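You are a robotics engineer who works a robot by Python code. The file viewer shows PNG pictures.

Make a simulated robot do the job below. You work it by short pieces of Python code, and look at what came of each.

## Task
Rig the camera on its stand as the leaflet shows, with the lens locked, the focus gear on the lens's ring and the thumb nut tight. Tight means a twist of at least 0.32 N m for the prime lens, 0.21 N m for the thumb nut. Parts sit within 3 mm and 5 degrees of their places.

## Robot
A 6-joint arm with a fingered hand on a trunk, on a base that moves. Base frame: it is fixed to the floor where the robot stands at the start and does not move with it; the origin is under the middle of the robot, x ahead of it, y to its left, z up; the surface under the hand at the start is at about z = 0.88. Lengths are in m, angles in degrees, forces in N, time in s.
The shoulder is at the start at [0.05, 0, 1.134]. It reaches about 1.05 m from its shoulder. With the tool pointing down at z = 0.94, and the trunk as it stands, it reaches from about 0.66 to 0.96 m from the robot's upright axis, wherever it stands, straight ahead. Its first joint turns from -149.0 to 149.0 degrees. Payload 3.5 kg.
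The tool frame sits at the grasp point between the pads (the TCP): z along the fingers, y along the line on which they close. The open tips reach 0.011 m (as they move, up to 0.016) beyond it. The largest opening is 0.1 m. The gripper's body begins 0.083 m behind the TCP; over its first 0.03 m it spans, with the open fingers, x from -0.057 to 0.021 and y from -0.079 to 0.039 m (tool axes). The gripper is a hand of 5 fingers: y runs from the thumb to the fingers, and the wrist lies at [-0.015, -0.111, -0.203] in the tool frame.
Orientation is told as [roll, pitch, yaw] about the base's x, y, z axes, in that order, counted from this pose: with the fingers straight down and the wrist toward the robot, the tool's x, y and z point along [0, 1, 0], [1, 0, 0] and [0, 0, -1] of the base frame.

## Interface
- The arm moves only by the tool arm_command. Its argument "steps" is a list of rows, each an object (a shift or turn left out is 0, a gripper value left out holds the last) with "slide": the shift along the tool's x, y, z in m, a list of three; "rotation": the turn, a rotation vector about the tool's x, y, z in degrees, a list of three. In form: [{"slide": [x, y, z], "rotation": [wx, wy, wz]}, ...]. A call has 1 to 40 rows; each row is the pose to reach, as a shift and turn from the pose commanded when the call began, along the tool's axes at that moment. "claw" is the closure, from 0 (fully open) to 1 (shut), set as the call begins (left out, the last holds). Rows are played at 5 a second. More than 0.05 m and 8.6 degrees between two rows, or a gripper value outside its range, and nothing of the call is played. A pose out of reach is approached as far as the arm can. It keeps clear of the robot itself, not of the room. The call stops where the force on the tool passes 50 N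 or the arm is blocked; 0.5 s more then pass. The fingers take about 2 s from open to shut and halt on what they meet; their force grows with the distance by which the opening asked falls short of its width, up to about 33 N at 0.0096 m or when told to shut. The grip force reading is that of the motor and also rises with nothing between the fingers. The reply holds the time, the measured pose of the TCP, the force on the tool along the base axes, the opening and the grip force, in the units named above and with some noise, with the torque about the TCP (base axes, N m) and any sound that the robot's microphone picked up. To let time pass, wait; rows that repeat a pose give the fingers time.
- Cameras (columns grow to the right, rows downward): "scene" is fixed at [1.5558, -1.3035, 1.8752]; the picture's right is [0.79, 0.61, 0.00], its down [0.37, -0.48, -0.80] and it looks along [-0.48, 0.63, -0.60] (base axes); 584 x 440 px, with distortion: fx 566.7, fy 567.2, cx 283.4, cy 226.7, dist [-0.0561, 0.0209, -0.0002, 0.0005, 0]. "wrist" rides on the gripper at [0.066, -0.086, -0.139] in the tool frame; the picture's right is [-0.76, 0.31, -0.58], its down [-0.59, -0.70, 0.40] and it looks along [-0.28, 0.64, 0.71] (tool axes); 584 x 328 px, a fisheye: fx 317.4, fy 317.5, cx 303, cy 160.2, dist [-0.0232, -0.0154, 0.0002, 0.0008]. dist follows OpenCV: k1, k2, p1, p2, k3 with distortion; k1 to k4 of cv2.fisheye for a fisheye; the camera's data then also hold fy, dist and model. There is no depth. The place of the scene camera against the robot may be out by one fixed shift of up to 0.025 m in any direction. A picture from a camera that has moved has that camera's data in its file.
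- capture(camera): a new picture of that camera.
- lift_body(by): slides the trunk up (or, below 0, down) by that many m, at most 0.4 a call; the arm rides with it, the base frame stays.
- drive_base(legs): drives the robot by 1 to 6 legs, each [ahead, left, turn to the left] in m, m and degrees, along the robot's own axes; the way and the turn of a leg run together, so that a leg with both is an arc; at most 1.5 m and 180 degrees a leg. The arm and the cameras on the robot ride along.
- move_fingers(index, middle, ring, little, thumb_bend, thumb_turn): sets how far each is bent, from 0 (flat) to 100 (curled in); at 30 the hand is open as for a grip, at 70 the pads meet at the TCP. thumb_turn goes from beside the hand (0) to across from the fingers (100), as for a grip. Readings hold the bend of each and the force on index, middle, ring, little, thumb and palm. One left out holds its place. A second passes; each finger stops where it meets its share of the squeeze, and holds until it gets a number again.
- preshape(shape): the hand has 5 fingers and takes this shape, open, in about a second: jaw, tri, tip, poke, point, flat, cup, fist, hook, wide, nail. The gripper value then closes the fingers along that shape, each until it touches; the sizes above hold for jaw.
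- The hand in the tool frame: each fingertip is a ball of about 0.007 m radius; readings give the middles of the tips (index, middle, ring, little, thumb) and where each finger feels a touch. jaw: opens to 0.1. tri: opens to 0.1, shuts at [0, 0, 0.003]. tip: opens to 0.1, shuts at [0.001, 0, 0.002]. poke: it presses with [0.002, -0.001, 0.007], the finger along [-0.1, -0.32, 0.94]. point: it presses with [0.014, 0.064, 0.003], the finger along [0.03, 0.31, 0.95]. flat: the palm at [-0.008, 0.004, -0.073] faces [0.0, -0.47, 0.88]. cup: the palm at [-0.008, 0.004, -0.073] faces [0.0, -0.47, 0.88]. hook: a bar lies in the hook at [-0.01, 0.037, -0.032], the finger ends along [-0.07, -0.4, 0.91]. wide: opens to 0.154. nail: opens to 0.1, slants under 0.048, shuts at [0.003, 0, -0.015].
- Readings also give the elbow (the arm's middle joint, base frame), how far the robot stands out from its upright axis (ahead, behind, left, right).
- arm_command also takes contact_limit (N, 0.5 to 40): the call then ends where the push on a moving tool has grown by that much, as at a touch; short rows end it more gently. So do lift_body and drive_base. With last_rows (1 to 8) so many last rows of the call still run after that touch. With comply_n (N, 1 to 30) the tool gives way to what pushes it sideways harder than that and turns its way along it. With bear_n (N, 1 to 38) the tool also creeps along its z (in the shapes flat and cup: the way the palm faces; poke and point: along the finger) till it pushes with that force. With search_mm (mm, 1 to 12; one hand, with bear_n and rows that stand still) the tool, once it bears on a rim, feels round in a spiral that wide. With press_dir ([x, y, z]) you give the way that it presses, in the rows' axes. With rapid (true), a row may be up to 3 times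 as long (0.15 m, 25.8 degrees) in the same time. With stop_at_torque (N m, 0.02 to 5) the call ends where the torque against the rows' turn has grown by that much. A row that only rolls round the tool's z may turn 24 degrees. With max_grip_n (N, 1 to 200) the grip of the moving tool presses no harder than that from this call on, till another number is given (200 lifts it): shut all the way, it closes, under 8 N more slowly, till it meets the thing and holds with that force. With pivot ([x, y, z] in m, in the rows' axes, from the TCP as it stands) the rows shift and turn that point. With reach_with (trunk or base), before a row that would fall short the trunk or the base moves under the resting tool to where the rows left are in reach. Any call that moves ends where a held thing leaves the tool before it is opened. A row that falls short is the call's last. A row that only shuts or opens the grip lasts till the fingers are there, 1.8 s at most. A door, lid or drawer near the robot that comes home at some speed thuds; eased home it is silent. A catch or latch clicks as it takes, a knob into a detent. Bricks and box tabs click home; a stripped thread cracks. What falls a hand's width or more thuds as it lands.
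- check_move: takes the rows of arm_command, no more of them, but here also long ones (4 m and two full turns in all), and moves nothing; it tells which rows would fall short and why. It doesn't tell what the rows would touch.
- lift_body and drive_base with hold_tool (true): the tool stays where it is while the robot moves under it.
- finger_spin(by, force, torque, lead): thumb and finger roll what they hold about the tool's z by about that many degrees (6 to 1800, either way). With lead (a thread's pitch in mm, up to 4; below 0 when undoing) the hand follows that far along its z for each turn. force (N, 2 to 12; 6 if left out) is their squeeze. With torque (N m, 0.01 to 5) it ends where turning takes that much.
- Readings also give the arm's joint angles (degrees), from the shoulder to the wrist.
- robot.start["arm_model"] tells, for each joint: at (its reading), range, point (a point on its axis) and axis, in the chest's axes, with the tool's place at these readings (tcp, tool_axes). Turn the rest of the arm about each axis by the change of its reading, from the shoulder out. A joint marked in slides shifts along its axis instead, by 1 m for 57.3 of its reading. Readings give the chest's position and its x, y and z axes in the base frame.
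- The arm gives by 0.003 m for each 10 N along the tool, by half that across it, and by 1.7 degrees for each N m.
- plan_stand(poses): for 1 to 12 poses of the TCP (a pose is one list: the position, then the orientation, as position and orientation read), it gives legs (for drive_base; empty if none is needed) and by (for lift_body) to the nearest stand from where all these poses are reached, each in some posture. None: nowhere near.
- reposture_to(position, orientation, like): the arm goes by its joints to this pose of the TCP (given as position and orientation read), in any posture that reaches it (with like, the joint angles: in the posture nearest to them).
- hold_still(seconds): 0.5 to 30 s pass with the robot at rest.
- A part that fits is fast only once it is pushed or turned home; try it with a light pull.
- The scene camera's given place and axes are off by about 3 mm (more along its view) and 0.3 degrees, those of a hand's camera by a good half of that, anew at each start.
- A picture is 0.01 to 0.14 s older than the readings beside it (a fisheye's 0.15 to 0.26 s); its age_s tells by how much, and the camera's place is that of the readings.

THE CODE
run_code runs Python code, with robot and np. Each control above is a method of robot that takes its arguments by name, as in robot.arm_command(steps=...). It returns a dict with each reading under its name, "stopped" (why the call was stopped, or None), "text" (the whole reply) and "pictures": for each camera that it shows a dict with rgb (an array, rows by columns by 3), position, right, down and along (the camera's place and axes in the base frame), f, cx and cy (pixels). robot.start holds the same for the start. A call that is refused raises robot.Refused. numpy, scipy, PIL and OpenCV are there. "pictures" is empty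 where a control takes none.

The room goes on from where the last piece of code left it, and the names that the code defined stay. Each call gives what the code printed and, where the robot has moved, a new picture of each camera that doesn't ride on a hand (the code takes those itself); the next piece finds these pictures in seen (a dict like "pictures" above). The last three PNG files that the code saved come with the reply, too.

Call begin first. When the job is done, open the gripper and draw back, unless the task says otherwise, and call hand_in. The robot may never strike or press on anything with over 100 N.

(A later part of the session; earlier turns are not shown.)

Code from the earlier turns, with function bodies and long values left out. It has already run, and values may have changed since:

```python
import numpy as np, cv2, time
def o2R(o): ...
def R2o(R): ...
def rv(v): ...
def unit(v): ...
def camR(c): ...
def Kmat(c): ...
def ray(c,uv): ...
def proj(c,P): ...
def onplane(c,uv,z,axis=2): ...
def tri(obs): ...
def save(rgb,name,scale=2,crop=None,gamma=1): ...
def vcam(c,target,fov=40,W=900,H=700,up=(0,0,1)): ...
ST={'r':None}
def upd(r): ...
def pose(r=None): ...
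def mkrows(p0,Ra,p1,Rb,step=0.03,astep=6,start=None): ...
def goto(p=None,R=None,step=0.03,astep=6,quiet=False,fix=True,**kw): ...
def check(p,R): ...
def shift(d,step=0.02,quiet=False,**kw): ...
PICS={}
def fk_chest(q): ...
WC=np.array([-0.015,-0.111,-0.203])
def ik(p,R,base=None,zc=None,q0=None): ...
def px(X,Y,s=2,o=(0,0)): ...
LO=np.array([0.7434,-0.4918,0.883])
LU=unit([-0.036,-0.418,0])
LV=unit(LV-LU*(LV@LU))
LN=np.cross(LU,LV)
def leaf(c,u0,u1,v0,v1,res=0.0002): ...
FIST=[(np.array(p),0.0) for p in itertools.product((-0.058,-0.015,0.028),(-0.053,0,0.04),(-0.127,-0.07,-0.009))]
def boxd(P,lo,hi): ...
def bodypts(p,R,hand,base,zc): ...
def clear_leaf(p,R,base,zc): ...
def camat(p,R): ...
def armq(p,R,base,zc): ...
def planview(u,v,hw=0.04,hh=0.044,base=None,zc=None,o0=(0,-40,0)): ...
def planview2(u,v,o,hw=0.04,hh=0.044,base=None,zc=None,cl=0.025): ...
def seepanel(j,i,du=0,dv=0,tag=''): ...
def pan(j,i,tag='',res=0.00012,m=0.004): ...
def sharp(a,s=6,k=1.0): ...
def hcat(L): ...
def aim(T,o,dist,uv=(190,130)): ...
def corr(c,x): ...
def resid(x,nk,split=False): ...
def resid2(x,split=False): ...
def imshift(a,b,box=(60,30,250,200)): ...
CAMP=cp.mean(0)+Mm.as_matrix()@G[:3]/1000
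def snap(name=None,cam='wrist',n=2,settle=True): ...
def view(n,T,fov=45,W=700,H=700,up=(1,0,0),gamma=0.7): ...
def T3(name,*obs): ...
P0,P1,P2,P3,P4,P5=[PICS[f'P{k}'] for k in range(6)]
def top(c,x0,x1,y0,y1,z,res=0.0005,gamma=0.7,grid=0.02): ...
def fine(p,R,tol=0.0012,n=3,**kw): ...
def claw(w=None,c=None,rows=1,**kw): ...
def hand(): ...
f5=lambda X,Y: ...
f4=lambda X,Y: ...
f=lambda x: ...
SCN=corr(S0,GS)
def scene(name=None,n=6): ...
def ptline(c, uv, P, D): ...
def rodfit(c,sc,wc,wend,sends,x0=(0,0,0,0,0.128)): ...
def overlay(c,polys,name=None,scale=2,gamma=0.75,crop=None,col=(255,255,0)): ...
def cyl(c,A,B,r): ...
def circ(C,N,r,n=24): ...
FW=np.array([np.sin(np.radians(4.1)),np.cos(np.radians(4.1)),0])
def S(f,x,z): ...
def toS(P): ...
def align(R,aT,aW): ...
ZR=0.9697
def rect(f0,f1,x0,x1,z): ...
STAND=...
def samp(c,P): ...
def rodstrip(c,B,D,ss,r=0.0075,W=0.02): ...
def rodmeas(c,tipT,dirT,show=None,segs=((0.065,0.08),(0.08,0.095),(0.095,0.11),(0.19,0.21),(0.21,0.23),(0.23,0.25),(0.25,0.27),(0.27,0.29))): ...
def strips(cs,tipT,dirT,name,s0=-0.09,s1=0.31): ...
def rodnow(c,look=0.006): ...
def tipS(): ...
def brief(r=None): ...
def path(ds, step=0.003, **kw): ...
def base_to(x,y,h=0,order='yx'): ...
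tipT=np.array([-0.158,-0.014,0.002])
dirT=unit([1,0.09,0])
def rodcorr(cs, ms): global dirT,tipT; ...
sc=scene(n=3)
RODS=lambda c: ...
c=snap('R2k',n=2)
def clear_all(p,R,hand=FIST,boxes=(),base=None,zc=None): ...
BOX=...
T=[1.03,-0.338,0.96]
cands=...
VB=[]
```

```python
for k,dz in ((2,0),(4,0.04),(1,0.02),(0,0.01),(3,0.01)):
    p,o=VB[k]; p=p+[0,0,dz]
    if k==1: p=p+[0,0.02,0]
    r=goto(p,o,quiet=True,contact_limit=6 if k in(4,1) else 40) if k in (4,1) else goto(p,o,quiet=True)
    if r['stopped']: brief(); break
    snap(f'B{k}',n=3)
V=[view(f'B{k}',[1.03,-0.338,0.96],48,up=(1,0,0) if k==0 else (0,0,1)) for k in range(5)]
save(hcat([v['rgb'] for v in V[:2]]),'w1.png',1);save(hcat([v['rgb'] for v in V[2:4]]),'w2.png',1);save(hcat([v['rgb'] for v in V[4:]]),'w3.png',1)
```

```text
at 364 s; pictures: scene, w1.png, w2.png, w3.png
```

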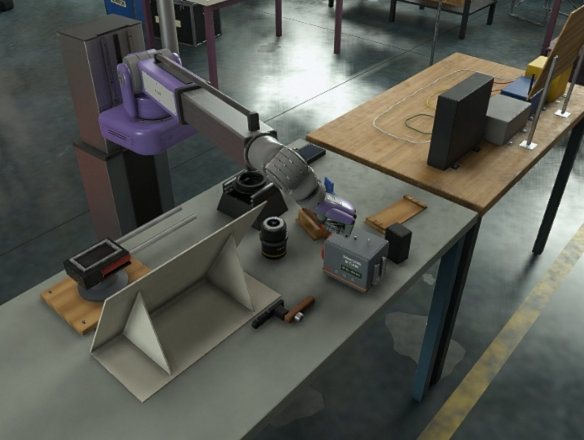

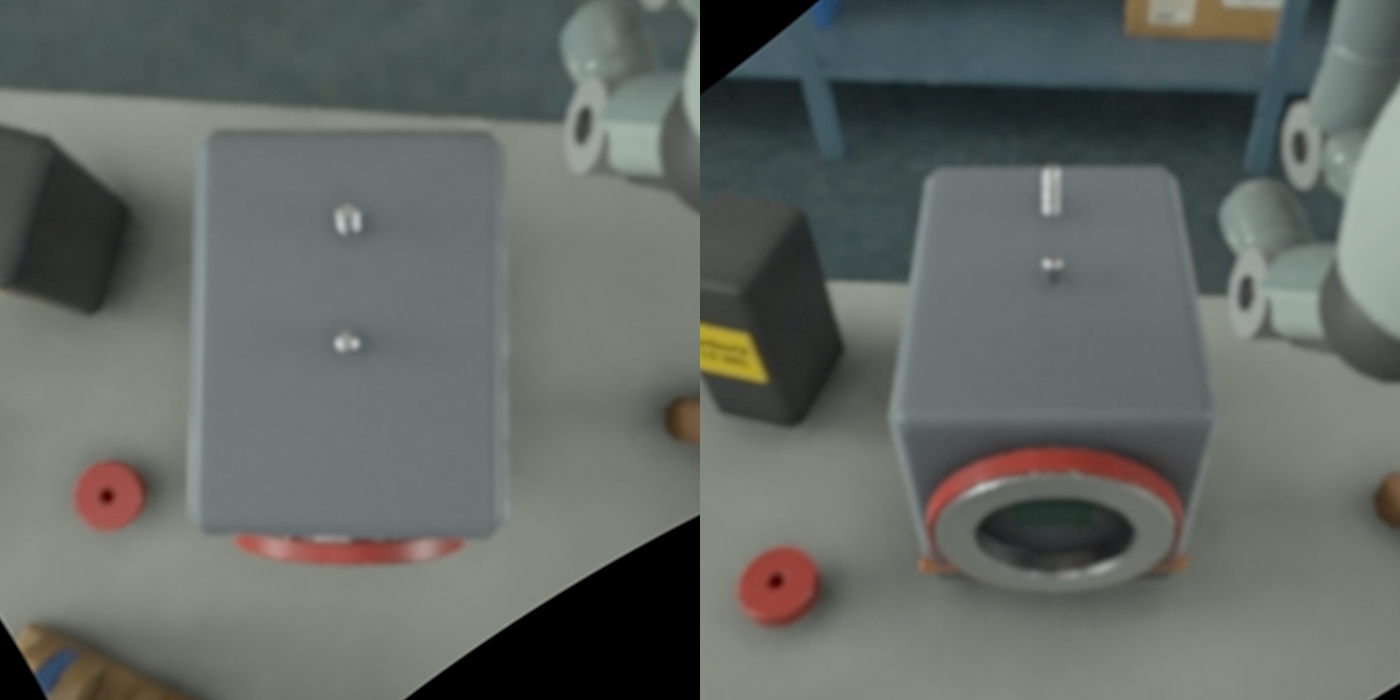

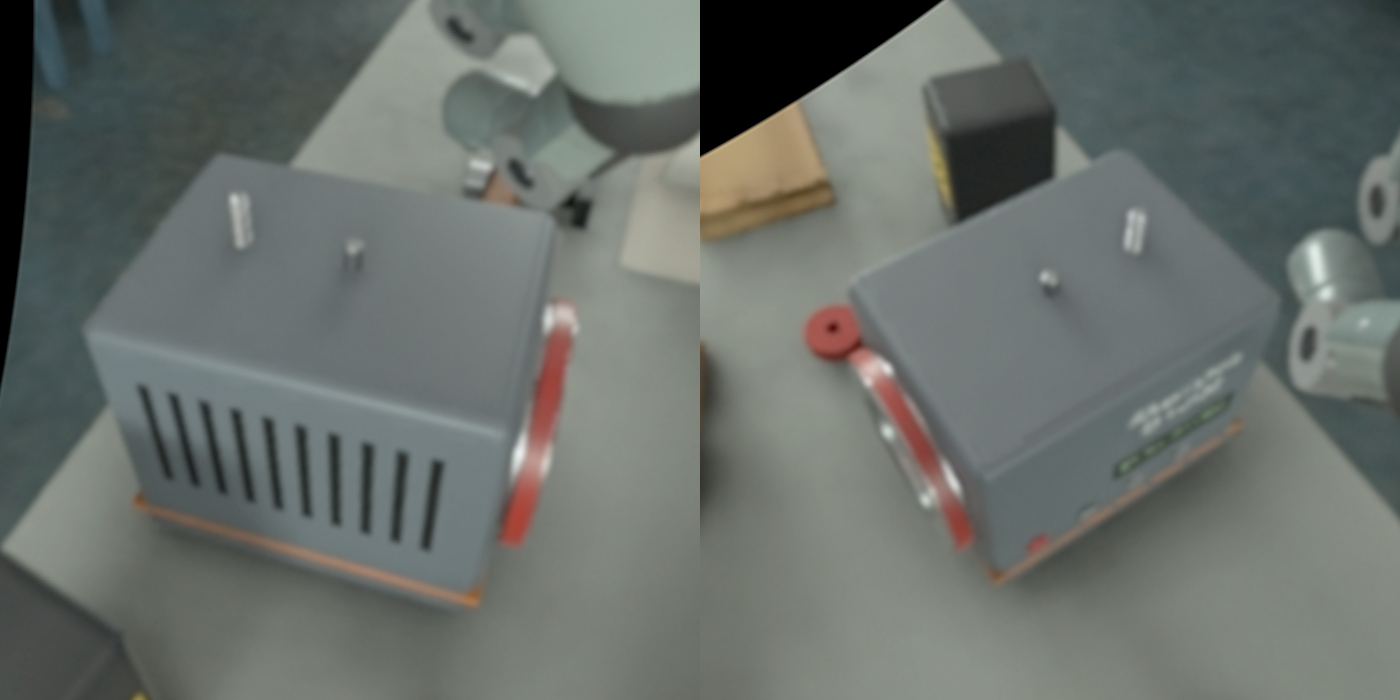

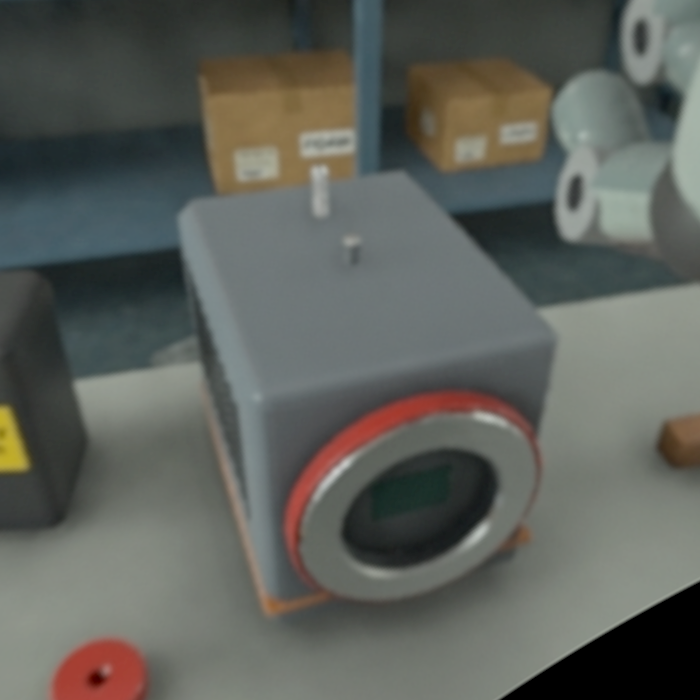

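```python
V0,V1,V2,V3,V4=V
pin=T3('pin top',(V0,(346,343)),(V1,(352,263)),(V2,(354,247)),(V3,(348,278)),(V4,(351,240)))
stud=T3('stud top',(V0,(347,213)),(V1,(351,168)),(V2,(239,197)),(V3,(437,212)),(V4,(319,169)))
studb=T3('stud base',(V1,(351,211)),(V2,(243,244)),(V3,(432,250)),(V4,(321,215)))
o1=T3('orange front +y',(V1,(220,568)),(V2,(479,602)),(V4,(267,612)))
o2=T3('orange front -y',(V1,(487,565)),(V3,(296,582)),(V4,(529,537)))
o3=T3('orange rear +y',(V2,(136,503)),(P4,px(477,325)))
o4=T3('orange rear -y',(V3,(543,426)),(SCN,f4(709,682)))
c1=T3('top front +y',(V0,(195,527)),(V1,(195,415)),(V2,(503,431)),(V3,(152,282)),(V4,(259,398)))
c2=T3('top front -y',(V0,(504,527)),(V1,(508,413)),(V2,(552,217)),(V3,(287,473)),(V4,(553,333)))
c3=T3('top rear +y',(V0,(207,135)),(V1,(232,172)),(V2,(87,328)),(V3,(423,151)),(V4,(185,205)))
c4=T3('top rear -y',(V0,(498,137)),(V1,(472,170)),(V2,(220,156)),(V3,(577,297)),(V4,(403,172)))
m=T3('mount',(V1,(356,534)),(V4,(420,507)),(P0,px(606,109)),(PICS['a2'],px(511,77)))
print((c1+c2+c3+c4)/4)
for a,b in((c1,c2),(c3,c4),(c3,c1),(c4,c2),(o1,o2),(stud,pin)):
    d=a-b; print(np.linalg.norm(d).round(4),np.degrees(np.arctan2(d[1],d[0])).round(2))
save(top(PICS['B0'],0.95,1.12,-0.42,-0.26,0.998,0.0002,grid=0.01),'w1.png',1)
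```

```text
pin top [ 1.0288 -0.3383  1.0056] [[0.8, -0.2], [-1.4, -1.8], [-0.4, -0.5], [-0.8, 0.8], [0.6, 1.3]]
stud top [ 1.0655 -0.3388  1.0163] [[0.5, -0.6], [-1.1, 0.6], [-2.1, -1.8], [-1.7, 1.8], [0.4, -0.4]]
stud base [ 1.0658 -0.3392  0.9973] [[-0.2, -0.2], [-0.2, -0.5], [-0.1, -0.1], [0.2, 0.7]]
orange front +y [ 0.9693 -0.2878  0.9052] [[-0.4, 0.2], [-0.2, 0.1], [0.5, -0.3]]
orange front -y [ 0.9699 -0.3881  0.9036] [[-2.9, -1.1], [0.1, 1.8], [1.4, -0.4]]
orange rear +y [ 1.0985 -0.2903  0.9031] [[1.3, 0.6], [0.2, -0.3]]
orange rear -y [ 1.1004 -0.3892  0.9053] [[-0.1, -4.6], [-0.7, 0.5]]
top front +y [ 0.974  -0.2916  0.9943] [[1.6, -3.9], [1.8, 1.5], [2.0, 0.4], [-2.5, -0.2], [-2.3, -1.6]]
top front -y [ 0.9738 -0.3846  0.9948] [[-4.8, -1.8], [1.7, -1.9], [-1.9, 0.0], [-3.2, 4.4], [1.5, -1.7]]
top rear +y [ 1.0963 -0.2931  0.9945] [[-1.0, -0.1], [1.8, -2.4], [-0.8, 1.2], [-1.5, 0.2], [0.9, 1.3]]
top rear -y [ 1.0944 -0.3857  0.9958] [[0.3, -0.1], [-5.8, -2.8], [-1.6, -2.1], [-0.9, 4.1], [3.4, 1.3]]
mount [ 0.9617 -0.3376  0.9452] [[-3.9, -1.9], [-0.6, 2.4], [0.6, 1.1], [0.2, -0.4]]
[ 1.0346 -0.3387  0.9948]
0.0929 89.88
0.0927 88.82
0.1224 -0.66
0.1207 -0.55
0.1003 90.36
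0.0383 -0.76
at 364 s; pictures: w1.png
```

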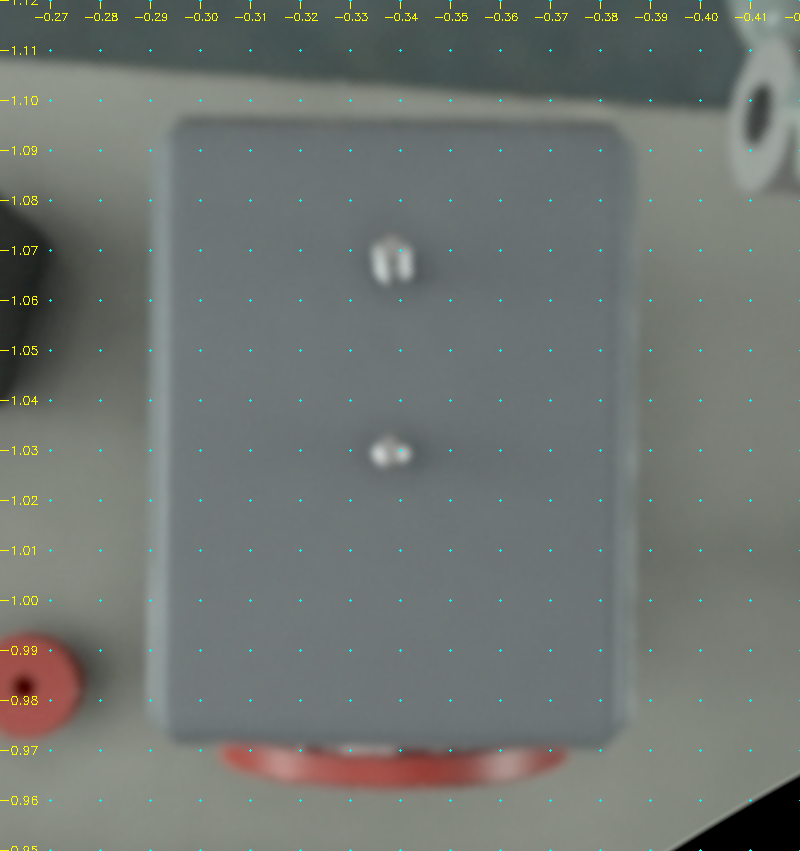

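```python
BC=np.array([1.0346,-0.3385,0.88]); BYAW=179.4
goto([0.97,-0.30,1.15],[0,0,30],quiet=True)
base_to(0.26,-0.22)
o=[0,0,89.4]
print(ik([1.0346,-0.3385,0.975],o),ik([1.0346,-0.3385,1.15],o)); print(clear_all([1.0346,-0.3385,0.975],o,boxes=BOX))
upd(robot.preshape(shape='wide')); brief(); hand()
goto([1.0346,-0.3385,1.10],o); print(ST['r']['joint angles'])
for cc in (0.2,0.36):
    claw(c=cc); hand()
c=snap('B5'); save(c['rgb'],'w1.png',2,gamma=0.75)
sc=scene(); save(sc['rgb'],'w2.png',5,(240,130,420,310),gamma=0.75)
```

```text
t 368.2 p [1.051, -0.2743, 1.147] o [-0.2, 0.2, 30.1] F [0.4, 0.2, 0.3] T [0.02, 0.01, 0.0] w 0.0 ff 0.2 
base [0.26, -0.2179, -0.8]
(array([  16.5,   87.8,    0. ,   16.9,   35.5,  -98.2, -104.7]), True) (array([  16.4,  100.6,    0. ,   17.6,   37.4, -108.5,  -96.9]), True)
{'leaf': 0.037, 'table': 0.104, 'body': -0.036, 'batt': 0.059, 'filt': 0.099, 'lens': 0.137, 'matte': 0.141, 'mon': 0.518}
t 369.1 p [1.0502, -0.2737, 1.1474] o [-0.2, 0.2, 30.1] F [0.2, 0.2, 0.2] T [-0.03, 0.02, -0.03] w 0.1517 ff 0.1 
bend [15.0, 18.0, 15.0, 9.0, 1.0, 82.0] ff [0.0, 0.0, 0.1, 0.0, 0.0, 0.0] tips [[0.0056, 0.0774, -0.016], [-0.0102, 0.0774, -0.0116], [-0.0278, 0.0787, -0.0162], [-0.0475, 0.0688, -0.0331], [0.004, -0.0848, -0.0122]] {}
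t 370.6 p [1.0437, -0.3032, 1.1254] o [-0.1, -0.1, 56.7] F [-0.6, 0.3, 0.6] T [0.02, -0.03, 0.0] w 0.1541 ff 0.0 
    {'out of reach, approached as far as the arm can': "row 5 (row 5: the arm would meet the robot's body; short by 0.004 m and 3.0 degrees)"}
[14.4, 99.8, 0.0, 13.7, 34.9, -87.1, -69.7]
t 372.3 p [1.0439, -0.3027, 1.1261] o [-0.1, -0.1, 56.7] F [-0.08, 0.02, -0.08] T [-0.02, -0.04, 0.02] w 0.1228 ff 0.0 
bend [28.0, 26.0, 22.0, 15.0, 7.0, 100.0] ff [0.0, 0.1, 0.0, 0.1, 0.0, 0.0] tips [[0.0066, 0.0623, -0.0053], [-0.0106, 0.0649, -0.0018], [-0.0274, 0.0693, -0.0073], [-0.0431, 0.0657, -0.0284], [-0.0005, -0.0578, 0.0018]] {}
t 374.0 p [1.0439, -0.3027, 1.1261] o [-0.1, -0.1, 56.7] F [-0.12, 0.13, 0.16] T [0.01, 0.0, 0.0] w 0.1 ff 0.0 
bend [31.0, 31.0, 30.0, 31.0, 28.0, 98.0] ff [0.0, 0.1, 0.0, 0.1, 0.1, 0.0] tips [[0.0067, 0.0548, 0.0007], [-0.0115, 0.056, 0.0046], [-0.0271, 0.0571, 0.0004], [-0.0429, 0.0531, -0.0208], [-0.0005, -0.0575, 0.0035]] {}
at 374 s; pictures: scene, w1.png, w2.png
```

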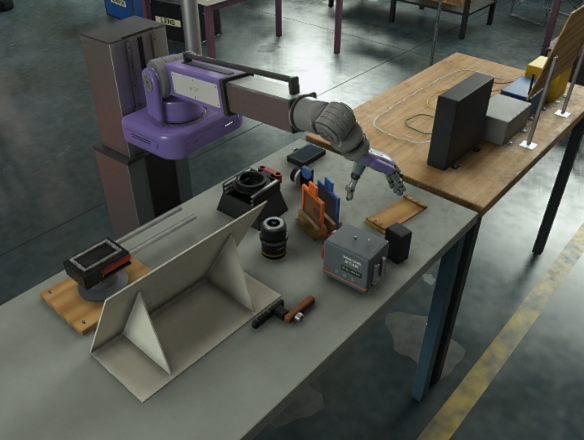

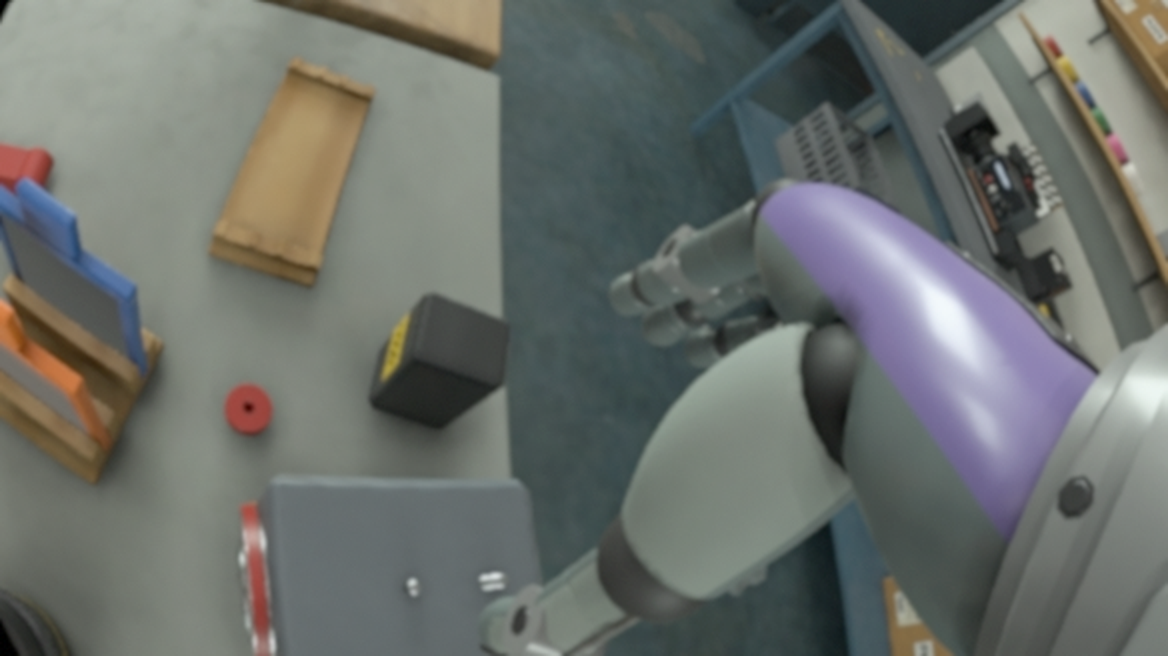

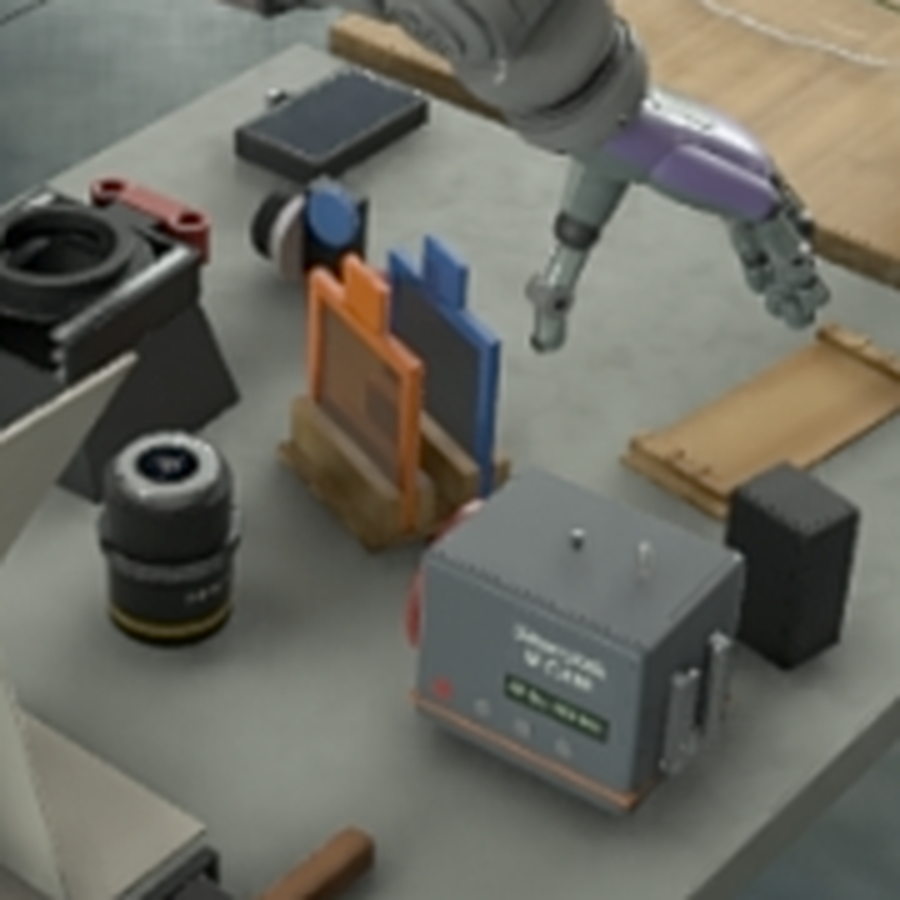

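```python
def camgap(p,R,base=None,zc=None):
    base=base or ST['r']['robot x, y, heading']; zc=zc or ST['r']['chest position'][2]
    if np.shape(R)==(3,): R=o2R(R)
    w=np.array(p)+R@WC; sh=np.array([base[0]+0.05*np.cos(np.radians(base[2])),base[1]+0.05*np.sin(np.radians(base[2])),zc]); d=unit(sh-w); v=R@(CAMP-WC)
    return round(float(np.degrees(np.arccos(unit(v)@d))),1)
print('now',camgap(*pose()))
for tilt in (15,25,35):
    R=rv([0,-tilt,0])@o2R([0,0,89.4])
    for z in (1.1,0.975):
        p=[1.0346,-0.3385,z]; print(tilt,z,camgap(p,R),ik(p,R),clear_all(p,R,boxes=BOX)); check(p,R)
```

```text
now 41.6
15 1.1 44.3 (array([  17.7,   97.3,    0. ,   14.3,   39.7,  -95. , -108.5]), True) {'leaf': 0.08, 'table': 0.221, 'body': 0.081, 'batt': 0.142, 'filt': 0.121, 'lens': 0.193, 'matte': 0.194, 'mon': 0.518}
would fall short: row 1, 2, 3 (row 1: the arm would meet the robot's body; short by 0.014 m and 12.0 degrees; another posture of the arm reaches the last pose; with reach_with the robot looks for a place from which the rows are in reach)
fingertips at the last pose, as now bent (base frame): [[1.028, -0.284, 1.098], [1.046, -0.283, 1.099], [1.06, -0.282, 1.107], [1.07, -0.286, 1.131], [1.034, -0.396, 1.097]]
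15 0.975 54.2 (array([  17.7,   87.4,    0. ,   14. ,   39.6,  -87.4, -114.8]), True) {'leaf': 0.021, 'table': 0.096, 'body': -0.044, 'batt': 0.059, 'filt': 0.082, 'lens': 0.102, 'matte': 0.139, 'mon': 0.518}
would fall short: row 1, 2, 3 (row 1: the arm would meet the robot's body; short by 0.046 m and 11.0 degrees; another posture of the arm reaches the last pose; with reach_with the robot looks for a place from which the rows are in reach)
fingertips at the last pose, as now bent (base frame): [[1.028, -0.284, 0.973], [1.046, -0.283, 0.974], [1.06, -0.282, 0.982], [1.07, -0.286, 1.006], [1.034, -0.396, 0.972]]
25 1.1 54.2 (array([  18.6,   96.8,    0. ,   12.4,   42.9,  -87.9, -115.4]), True) {'leaf': 0.063, 'table': 0.216, 'body': 0.076, 'batt': 0.138, 'filt': 0.118, 'lens': 0.19, 'matte': 0.19, 'mon': 0.518}
would fall short: row 1, 2 (row 1: the arm would meet the robot's body; short by 0.009 m and 9.0 degrees; another posture of the arm reaches the last pose; with reach_with the robot looks for a place from which the rows are in reach)
fingertips at the last pose, as now bent (base frame): [[1.029, -0.284, 1.097], [1.046, -0.283, 1.101], [1.058, -0.282, 1.111], [1.064, -0.286, 1.137], [1.034, -0.396, 1.097]]
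25 0.975 64.5 (array([  18.6,   86.5,    0. ,   12.2,   43.6,  -80.3, -122.6]), True) {'leaf': 0.01, 'table': 0.091, 'body': -0.049, 'batt': 0.06, 'filt': 0.069, 'lens': 0.076, 'matte': 0.134, 'mon': 0.518}
every row is in reach
fingertips at the last pose, as now bent (base frame): [[1.029, -0.284, 0.972], [1.046, -0.283, 0.976], [1.059, -0.282, 0.986], [1.064, -0.286, 1.012], [1.034, -0.396, 0.972]]
35 1.1 64.5 (array([  19.5,   95.8,    0. ,   10.6,   47.2,  -80.9, -123.2]), True) {'leaf': 0.05, 'table': 0.211, 'body': 0.071, 'batt': 0.133, 'filt': 0.116, 'lens': 0.166, 'matte': 0.184, 'mon': 0.518}
every row is in reach
fingertips at the last pose, as now bent (base frame): [[1.029, -0.284, 1.096], [1.045, -0.283, 1.103], [1.056, -0.282, 1.115], [1.057, -0.286, 1.142], [1.035, -0.396, 1.097]]
35 0.975 75.2 (array([  19.5,   85. ,    0. ,   10.6,   49. ,  -73.7, -131.5]), True) {'leaf': 0.005, 'table': 0.086, 'body': -0.052, 'batt': 0.06, 'filt': 0.048, 'lens': 0.049, 'matte': 0.122, 'mon': 0.518}
every row is in reach
fingertips at the last pose, as now bent (base frame): [[1.029, -0.284, 0.971], [1.045, -0.283, 0.978], [1.056, -0.282, 0.99], [1.057, -0.286, 1.017], [1.035, -0.396, 0.972]]
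at 374 s; pictures: scene
```

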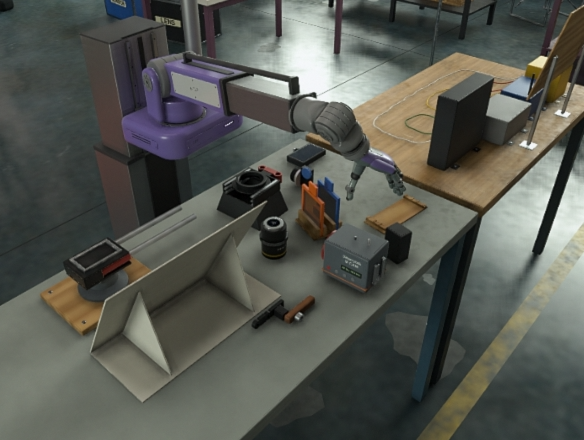

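```python
claw(c=0.12); hand()
RB=rv([0,-18,0])@o2R([0,0,89.4])
goto([1.04,-0.32,1.09],rv([0,-18,0])@o2R([0,0,55]))
check([1.0346,-0.3385,1.05],RB)
goto([1.0346,-0.3385,1.05],RB,contact_limit=5); print(ST['r']['joint angles'],camgap(*pose()))
c=snap('B5')
def frame(C,yaw,pitch=0,roll=0): return (np.array(C,float),rv([0,0,yaw])@rv([0,pitch,0])@rv([roll,0,0]))
def tf(Fm,P): return np.array(P,float)@Fm[1].T+Fm[0]
def box(lo,hi):
    x0,y0,z0=lo;x1,y1,z1=hi
    a=[[x0,y0,z0],[x1,y0,z0],[x1,y1,z0],[x0,y1,z0],[x0,y0,z0]]; b=[[p[0],p[1],z1] for p in a]
    return [np.array(a),np.array(b)]+[np.array([a[i],b[i]]) for i in range(4)]
# body frame: x front, y left (label side), z up, origin at the bottom centre
BODY=box([-0.063,-0.049,0.024],[0.063,0.049,0.117])+[circ([0.073,0,0.0652],[1,0,0],0.023),circ([0.073,0,0.0652],[1,0,0],0.037),[[0.0058,0,0.1256]],[[-0.031,0,0.1363]]]
FB=frame(BC,BYAW)
overlay(c,[tf(FB,P) for P in BODY],'w1.png',2.5)
sc=scene(); overlay(sc,[tf(FB,P) for P in BODY],'w2.png',5,crop=(220,130,420,310))
```

```text
t 375.5 p [1.0439, -0.3027, 1.1261] o [-0.1, -0.1, 56.7] F [0.01, -0.03, 0.04] T [0.02, -0.01, -0.01] w 0.1303 ff 0.1 
bend [19.0, 20.0, 18.0, 9.0, 0.0, 100.0] ff [0.0, 0.0, 0.0, 0.1, 0.0, 0.0] tips [[0.0058, 0.0732, -0.0121], [-0.011, 0.0748, -0.0079], [-0.0283, 0.0744, -0.0103], [-0.0439, 0.0683, -0.0345], [-0.003, -0.0705, -0.0045]] {}
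t 376.7 p [1.0399, -0.3213, 1.0895] o [-14.8, -10.3, 56.3] F [-0.1, 0.8, -0.4] T [0.02, -0.01, 0.02] w 0.136 ff 0.1 
every row is in reach
fingertips at the last pose, as now bent (base frame): [[1.025, -0.265, 1.06], [1.042, -0.263, 1.061], [1.058, -0.263, 1.069], [1.067, -0.269, 1.096], [1.031, -0.414, 1.058]]
t 378.9 p [1.0336, -0.3366, 1.0489] o [-18.0, -0.1, 89.5] F [0.5, 0.4, 0.0] T [0.01, -0.01, -0.02] w 0.136 ff 0.0 
[18.0, 93.3, 0.0, 13.3, 40.7, -89.9, -113.2] 51.3
at 379 s; pictures: scene, w1.png, w2.png
```

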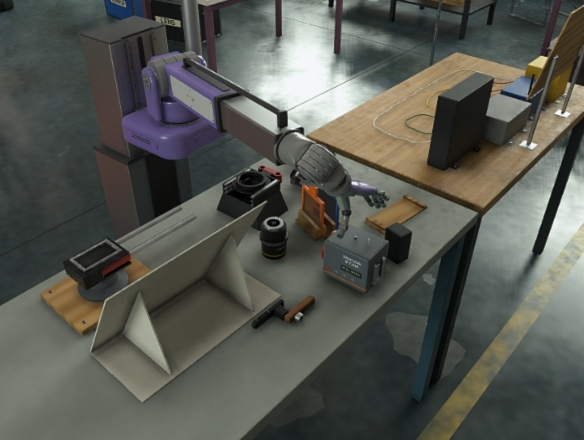

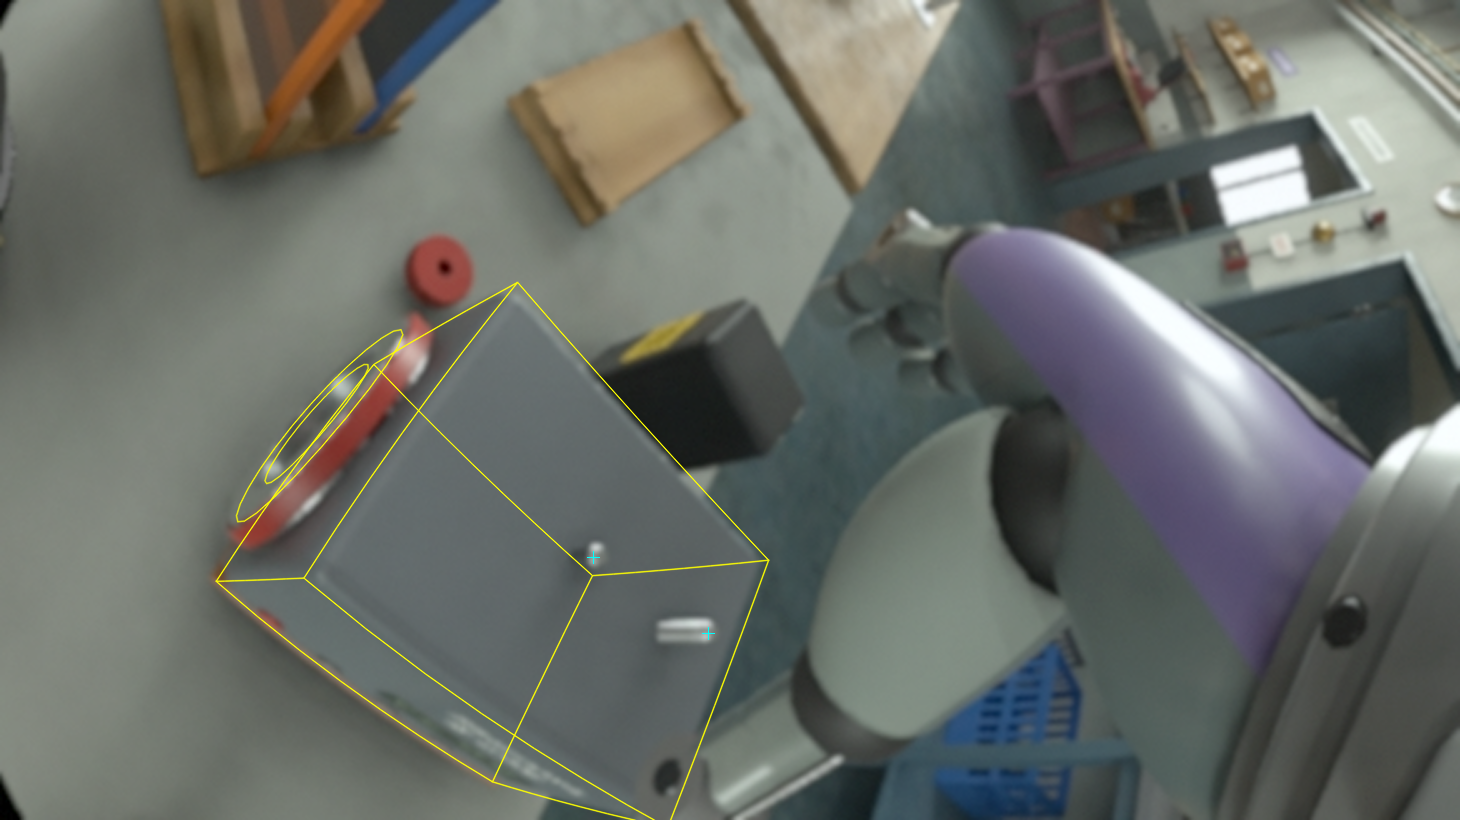

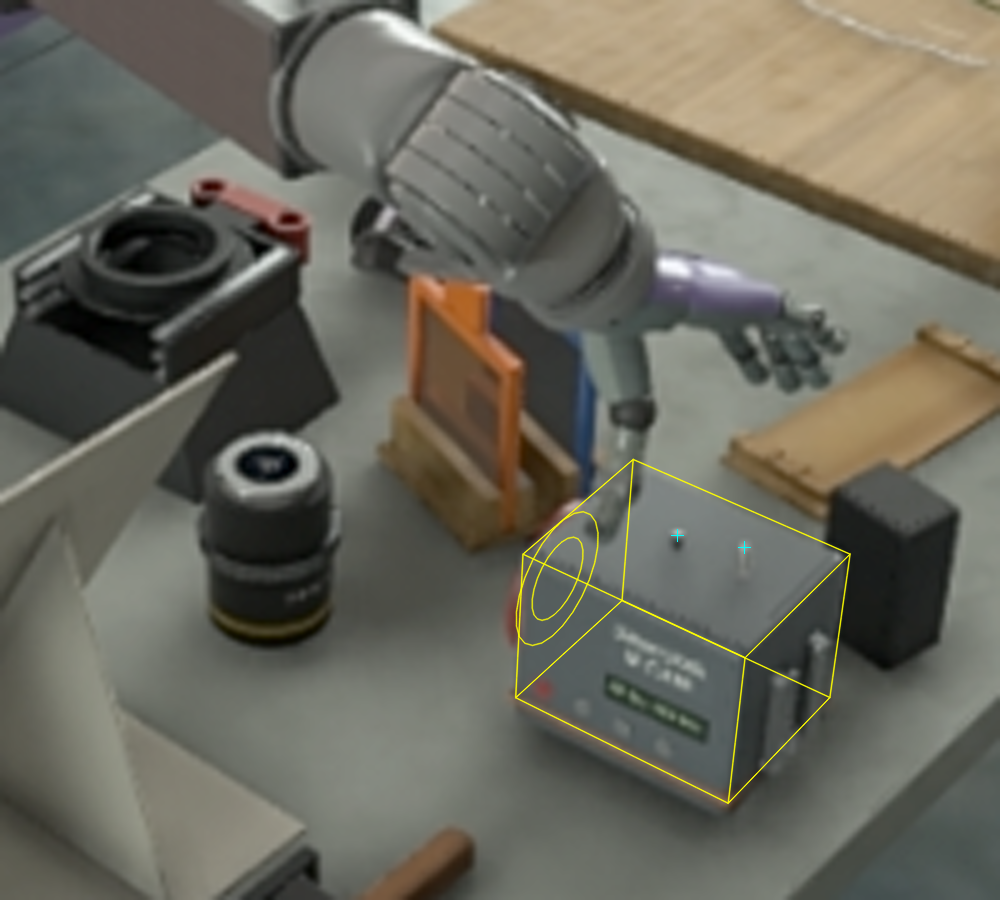

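```python
fine([1.0346,-0.3385,0.977],RB,contact_limit=4)
claw(c=0.25,rows=2); hand()
r=claw(c=1,rows=5,max_grip_n=200); hand()
c=snap('B6'); overlay(c,[tf(FB,P) for P in BODY],'w1.png',2.5)
sc=scene(); overlay(sc,[tf(FB,P) for P in BODY],'w2.png',5,crop=(220,130,420,310))
```

```text
t 383.9 p [1.0339, -0.3377, 0.979] o [-17.9, -0.1, 89.5] F [0.4, -1.2, 1.1] T [0.01, 0.01, 0.01] w 0.136 ff 0.1 
t 385.6 p [1.0326, -0.3382, 0.9779] o [-17.9, -0.1, 89.5] F [0.04, -1.53, 0.29] T [-0.01, -0.01, 0.01] w 0.1175 ff 0.1 
bend [28.0, 26.0, 25.0, 22.0, 4.0, 100.0] ff [0.0, 0.0, 0.0, 0.0, 0.1, 0.1] tips [[0.0055, 0.0606, -0.0036], [-0.0108, 0.0657, -0.0007], [-0.0273, 0.0649, -0.0041], [-0.0444, 0.061, -0.0255], [0.0006, -0.0625, -0.0005]] {}
t 387.3 p [1.0329, -0.3376, 0.9799] o [-18.3, 0.0, 89.7] F [0.27, 0.6, 0.9] T [-0.09, 0.18, 0.08] w 0.1005 ff 33.2 
bend [29.0, 33.0, 31.0, 36.0, 30.0, 98.0] ff [24.0, 12.1, 6.2, 0.1, 41.4, 0.0] tips [[0.0063, 0.0589, -0.0021], [-0.0112, 0.0545, 0.0041], [-0.0279, 0.0555, 0.0003], [-0.0439, 0.0487, -0.018], [-0.0002, -0.0547, 0.0032]] {'touch': [[0.0085, 0.0483, -0.0219], [-0.0113, 0.0493, 0.0039], [-0.0281, 0.049, -0.0103], None, [0.0014, -0.0512, -0.0198]]}
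at 388 s; pictures: scene, w1.png, w2.png
```

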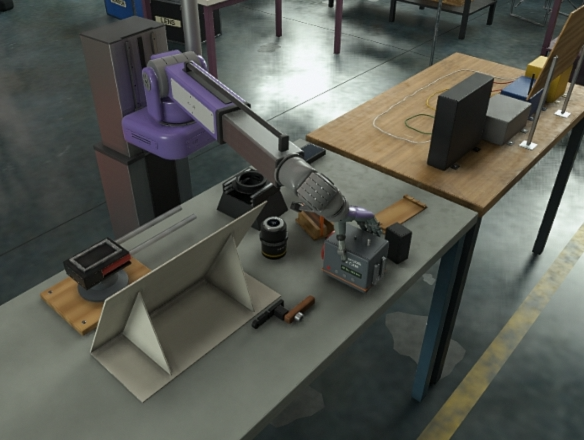

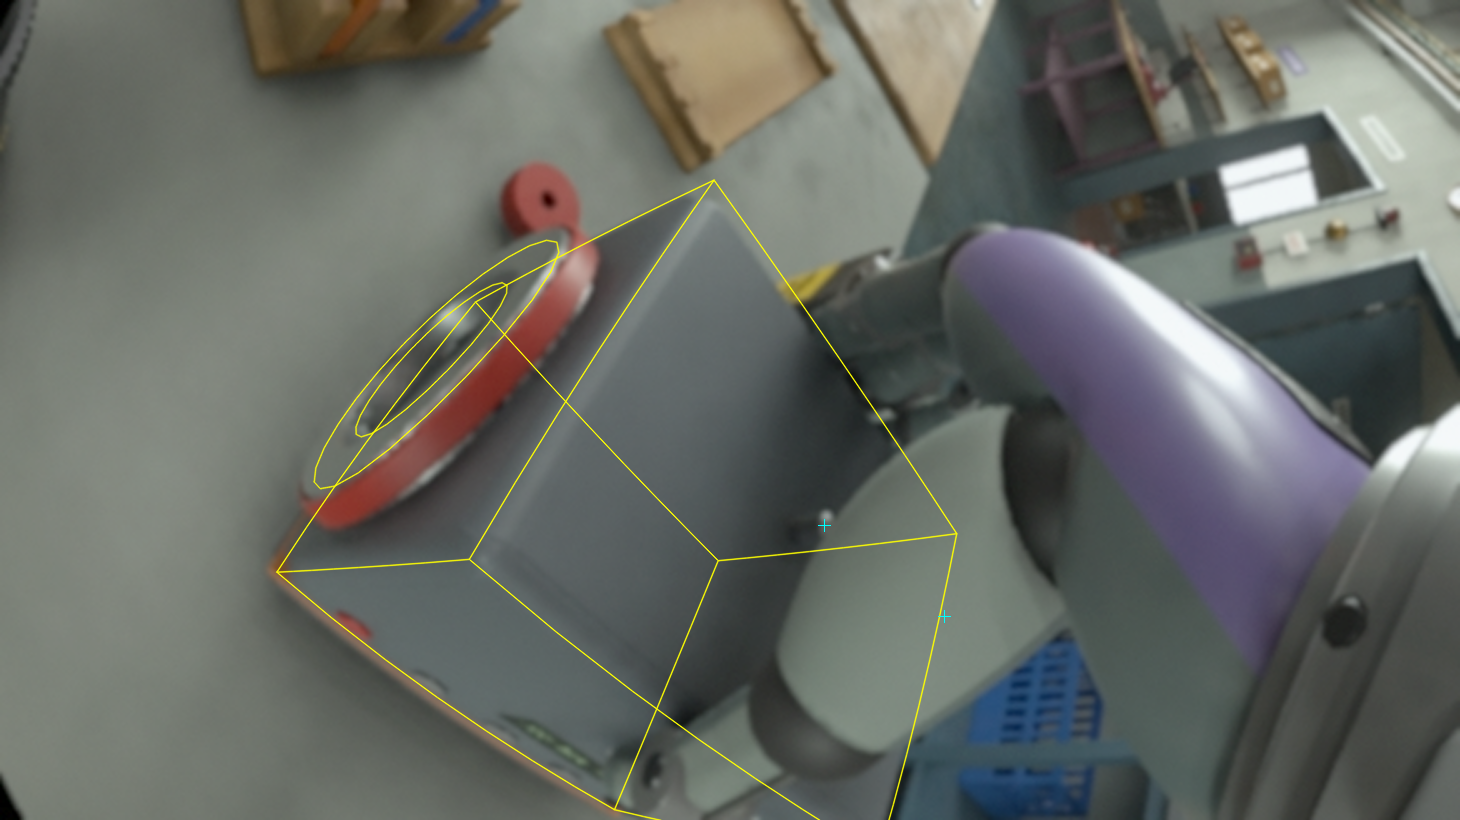

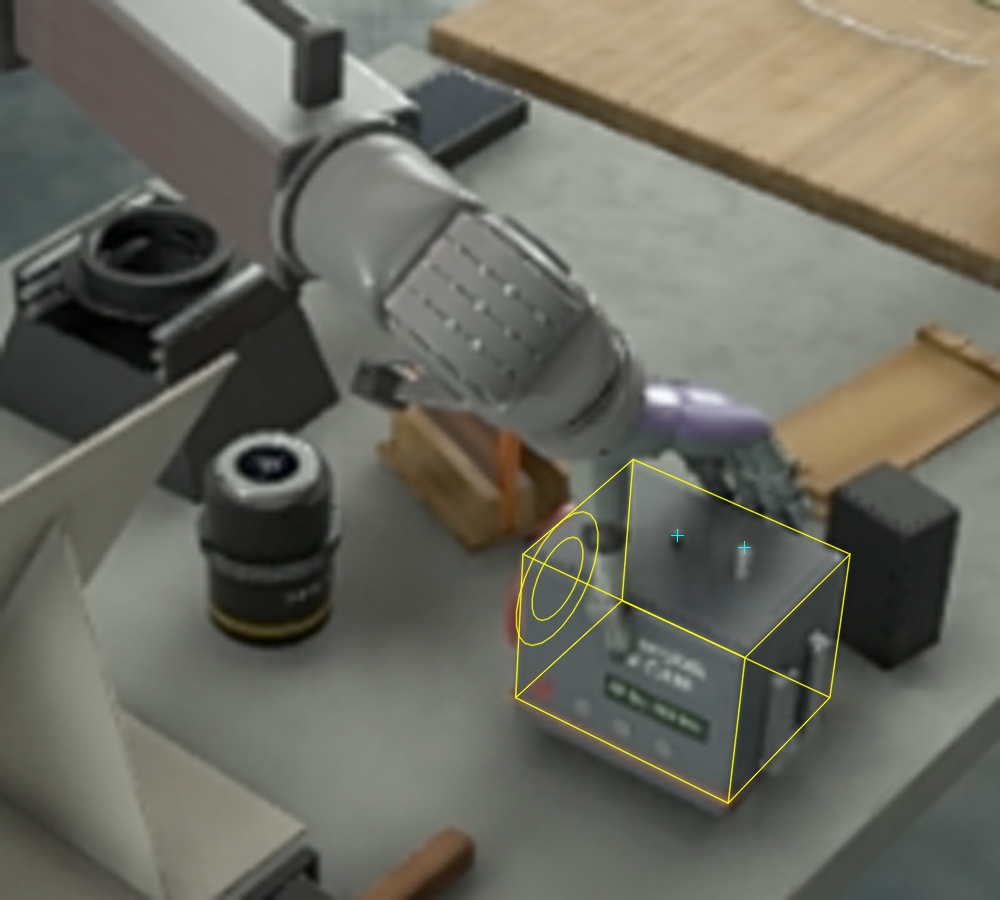

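```python
shift([0,0,0.014],step=0.003); 
r=upd(robot.hold_still(seconds=1)); brief(); hand(); c1_=snap('B7',n=1,settle=False)
r=upd(robot.hold_still(seconds=3)); brief(); hand(); c2_=snap('B8',n=1,settle=False)
def inhand(c,Fm): p,R=c['tcp']; return (R.T@(Fm[0]-p),R.T@Fm[1])
def world(c,H): p,R=c['tcp'] if isinstance(c,dict) else c; return (p+R@H[0],R@H[1])
HB=inhand(PICS['B6'],FB)
overlay(c2_,[tf(world(c2_,HB),P) for P in BODY],'w1.png',2.5)
print(imshift(c1_,c2_,(110,80,300,230)),imshift(PICS['B6'],c2_,(130,110,300,230)))
```

```text
t 389.3 p [1.0359, -0.336, 0.9918] o [-18.4, -0.2, 89.5] F [-0.2, -0.4, -12.1] T [-0.05, 0.0, 0.03] w 0.1005 ff 32.9 
t 390.3 p [1.0362, -0.3357, 0.9919] o [-18.4, -0.2, 89.5] F [-0.12, -0.01, -13.72] T [-0.01, -0.02, 0.0] w 0.1006 ff 32.9 
bend [29.0, 33.0, 31.0, 36.0, 30.0, 98.0] ff [23.9, 13.9, 7.4, 0.0, 44.2, 0.0] tips [[0.007, 0.0588, -0.0022], [-0.0093, 0.0539, 0.0041], [-0.0269, 0.0561, 0.0003], [-0.0439, 0.0487, -0.018], [-0.0004, -0.0548, 0.0044]] {'touch': [[0.0096, 0.0487, -0.0209], [-0.0098, 0.0512, 0.0044], [-0.0272, 0.0502, -0.0097], None, [0.0, -0.05, 0.0022]]}
t 393.3 p [1.0362, -0.3357, 0.9917] o [-18.4, -0.2, 89.5] F [-0.08, 0.02, -13.91] T [-0.03, 0.0, -0.02] w 0.1013 ff 33.3 
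bend [29.0, 32.0, 32.0, 36.0, 30.0, 98.0] ff [22.3, 13.2, 7.7, 0.1, 42.6, 0.0] tips [[0.007, 0.0588, -0.0022], [-0.0093, 0.0539, 0.0041], [-0.0269, 0.0561, 0.0003], [-0.0439, 0.0487, -0.018], [0.0015, -0.055, 0.0039]] {'touch': [[0.0094, 0.0493, -0.0208], [-0.0106, 0.0486, 0.0036], [-0.0265, 0.049, -0.0103], None, [0.001, -0.0496, 0.0023]]}
[ 0.2215 -1.0454] [-3.4018  0.4897]
at 393 s; pictures: scene, w1.png
```

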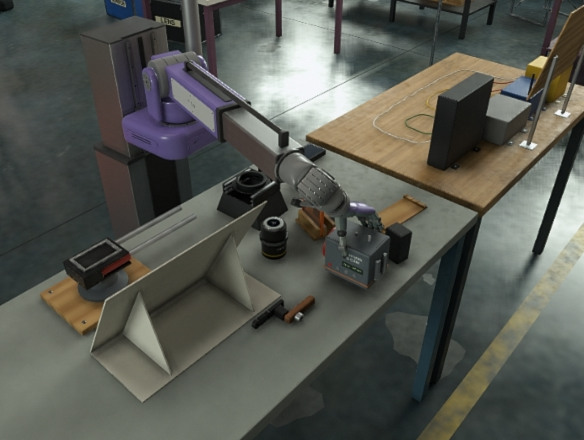

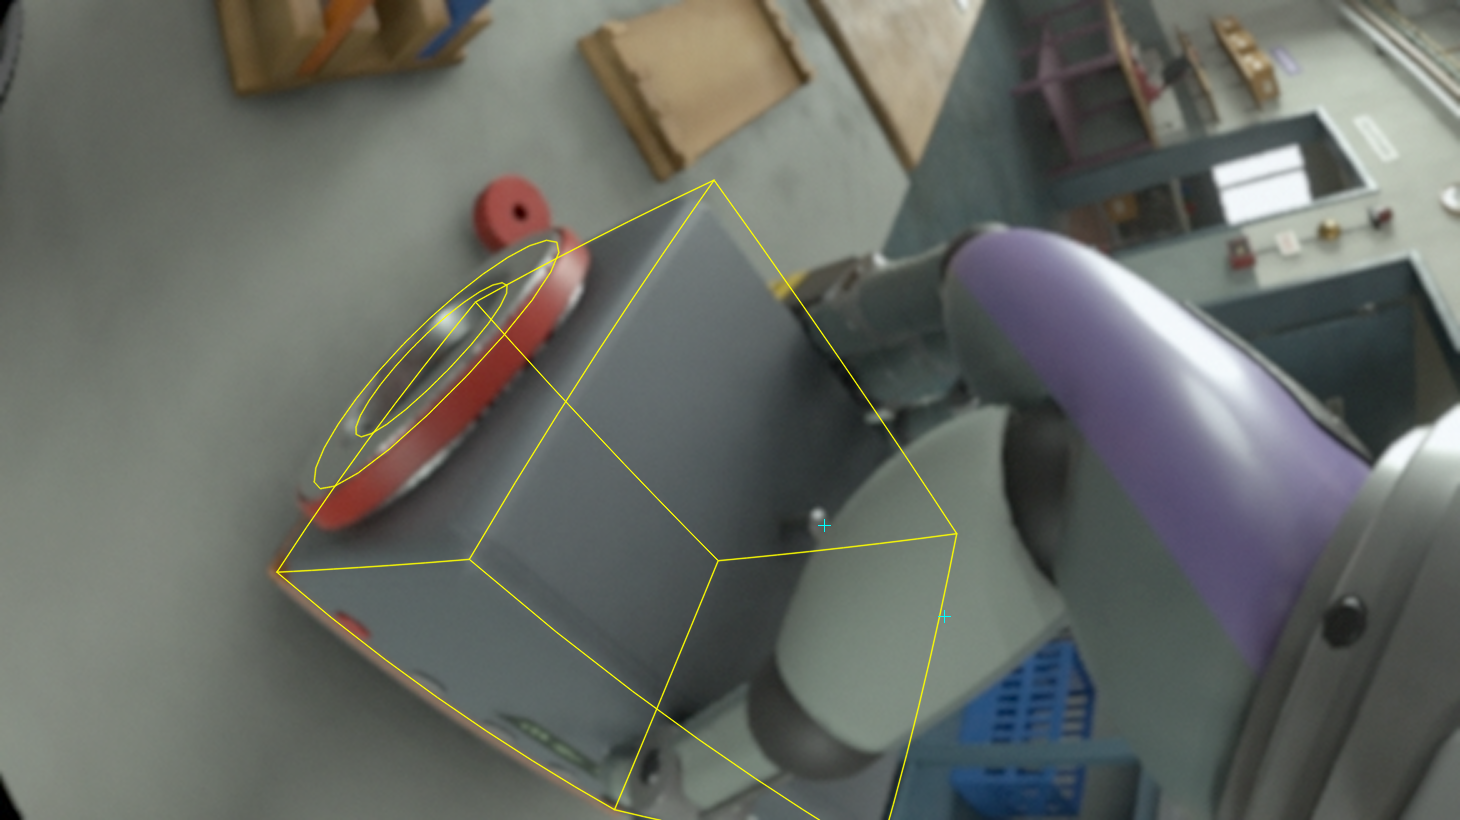

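```python
def flow(a,b,pts,win=15):
    A=cv2.cvtColor(a['rgb'],cv2.COLOR_RGB2GRAY);B=cv2.cvtColor(b['rgb'],cv2.COLOR_RGB2GRAY)
    p0=np.array(pts,np.float32).reshape(-1,1,2); p1,st,er=cv2.calcOpticalFlowPyrLK(A,B,p0,None,winSize=(win,win),maxLevel=1)
    return (p1-p0).reshape(-1,2)
pts=[px(818,517,2.5),px(352,623,2.5),px(335,515,2.5),px(560,745,2.5),px(572,255,2.5),px(430,683,2.5)]
print(flow(c1_,c2_,pts).round(2).T)
r=upd(robot.hold_still(seconds=3)); brief(); hand(); c3_=snap('B9',n=1,settle=False)
print(flow(c2_,c3_,pts).round(2).T)
```

```text
[[-0.33 -1.96 -3.14 -1.4   0.56 -1.95]
 [ 0.28 -1.66 -2.32 -0.37 -0.41 -1.35]]
t 396.3 p [1.0362, -0.3357, 0.9917] o [-18.4, -0.2, 89.5] F [0.04, 0.11, -14.08] T [0.01, -0.03, 0.01] w 0.1012 ff 33.1 
bend [29.0, 32.0, 32.0, 36.0, 30.0, 98.0] ff [21.2, 13.4, 8.2, 0.0, 42.2, 0.0] tips [[0.007, 0.0588, -0.0022], [-0.0093, 0.0539, 0.0041], [-0.0269, 0.0561, 0.0003], [-0.0439, 0.0487, -0.018], [0.0001, -0.0551, 0.0039]] {'touch': [[0.0073, 0.0489, -0.0211], [-0.0097, 0.0487, 0.0039], [-0.027, 0.0485, -0.0097], None, [0.0003, -0.0499, 0.0027]]}
[[ 0.19  0.33 -0.01 -0.19  0.02  0.04]
 [ 0.04  0.11  0.04 -0.09  0.74 -0.03]]
at 396 s; pictures: scene
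```

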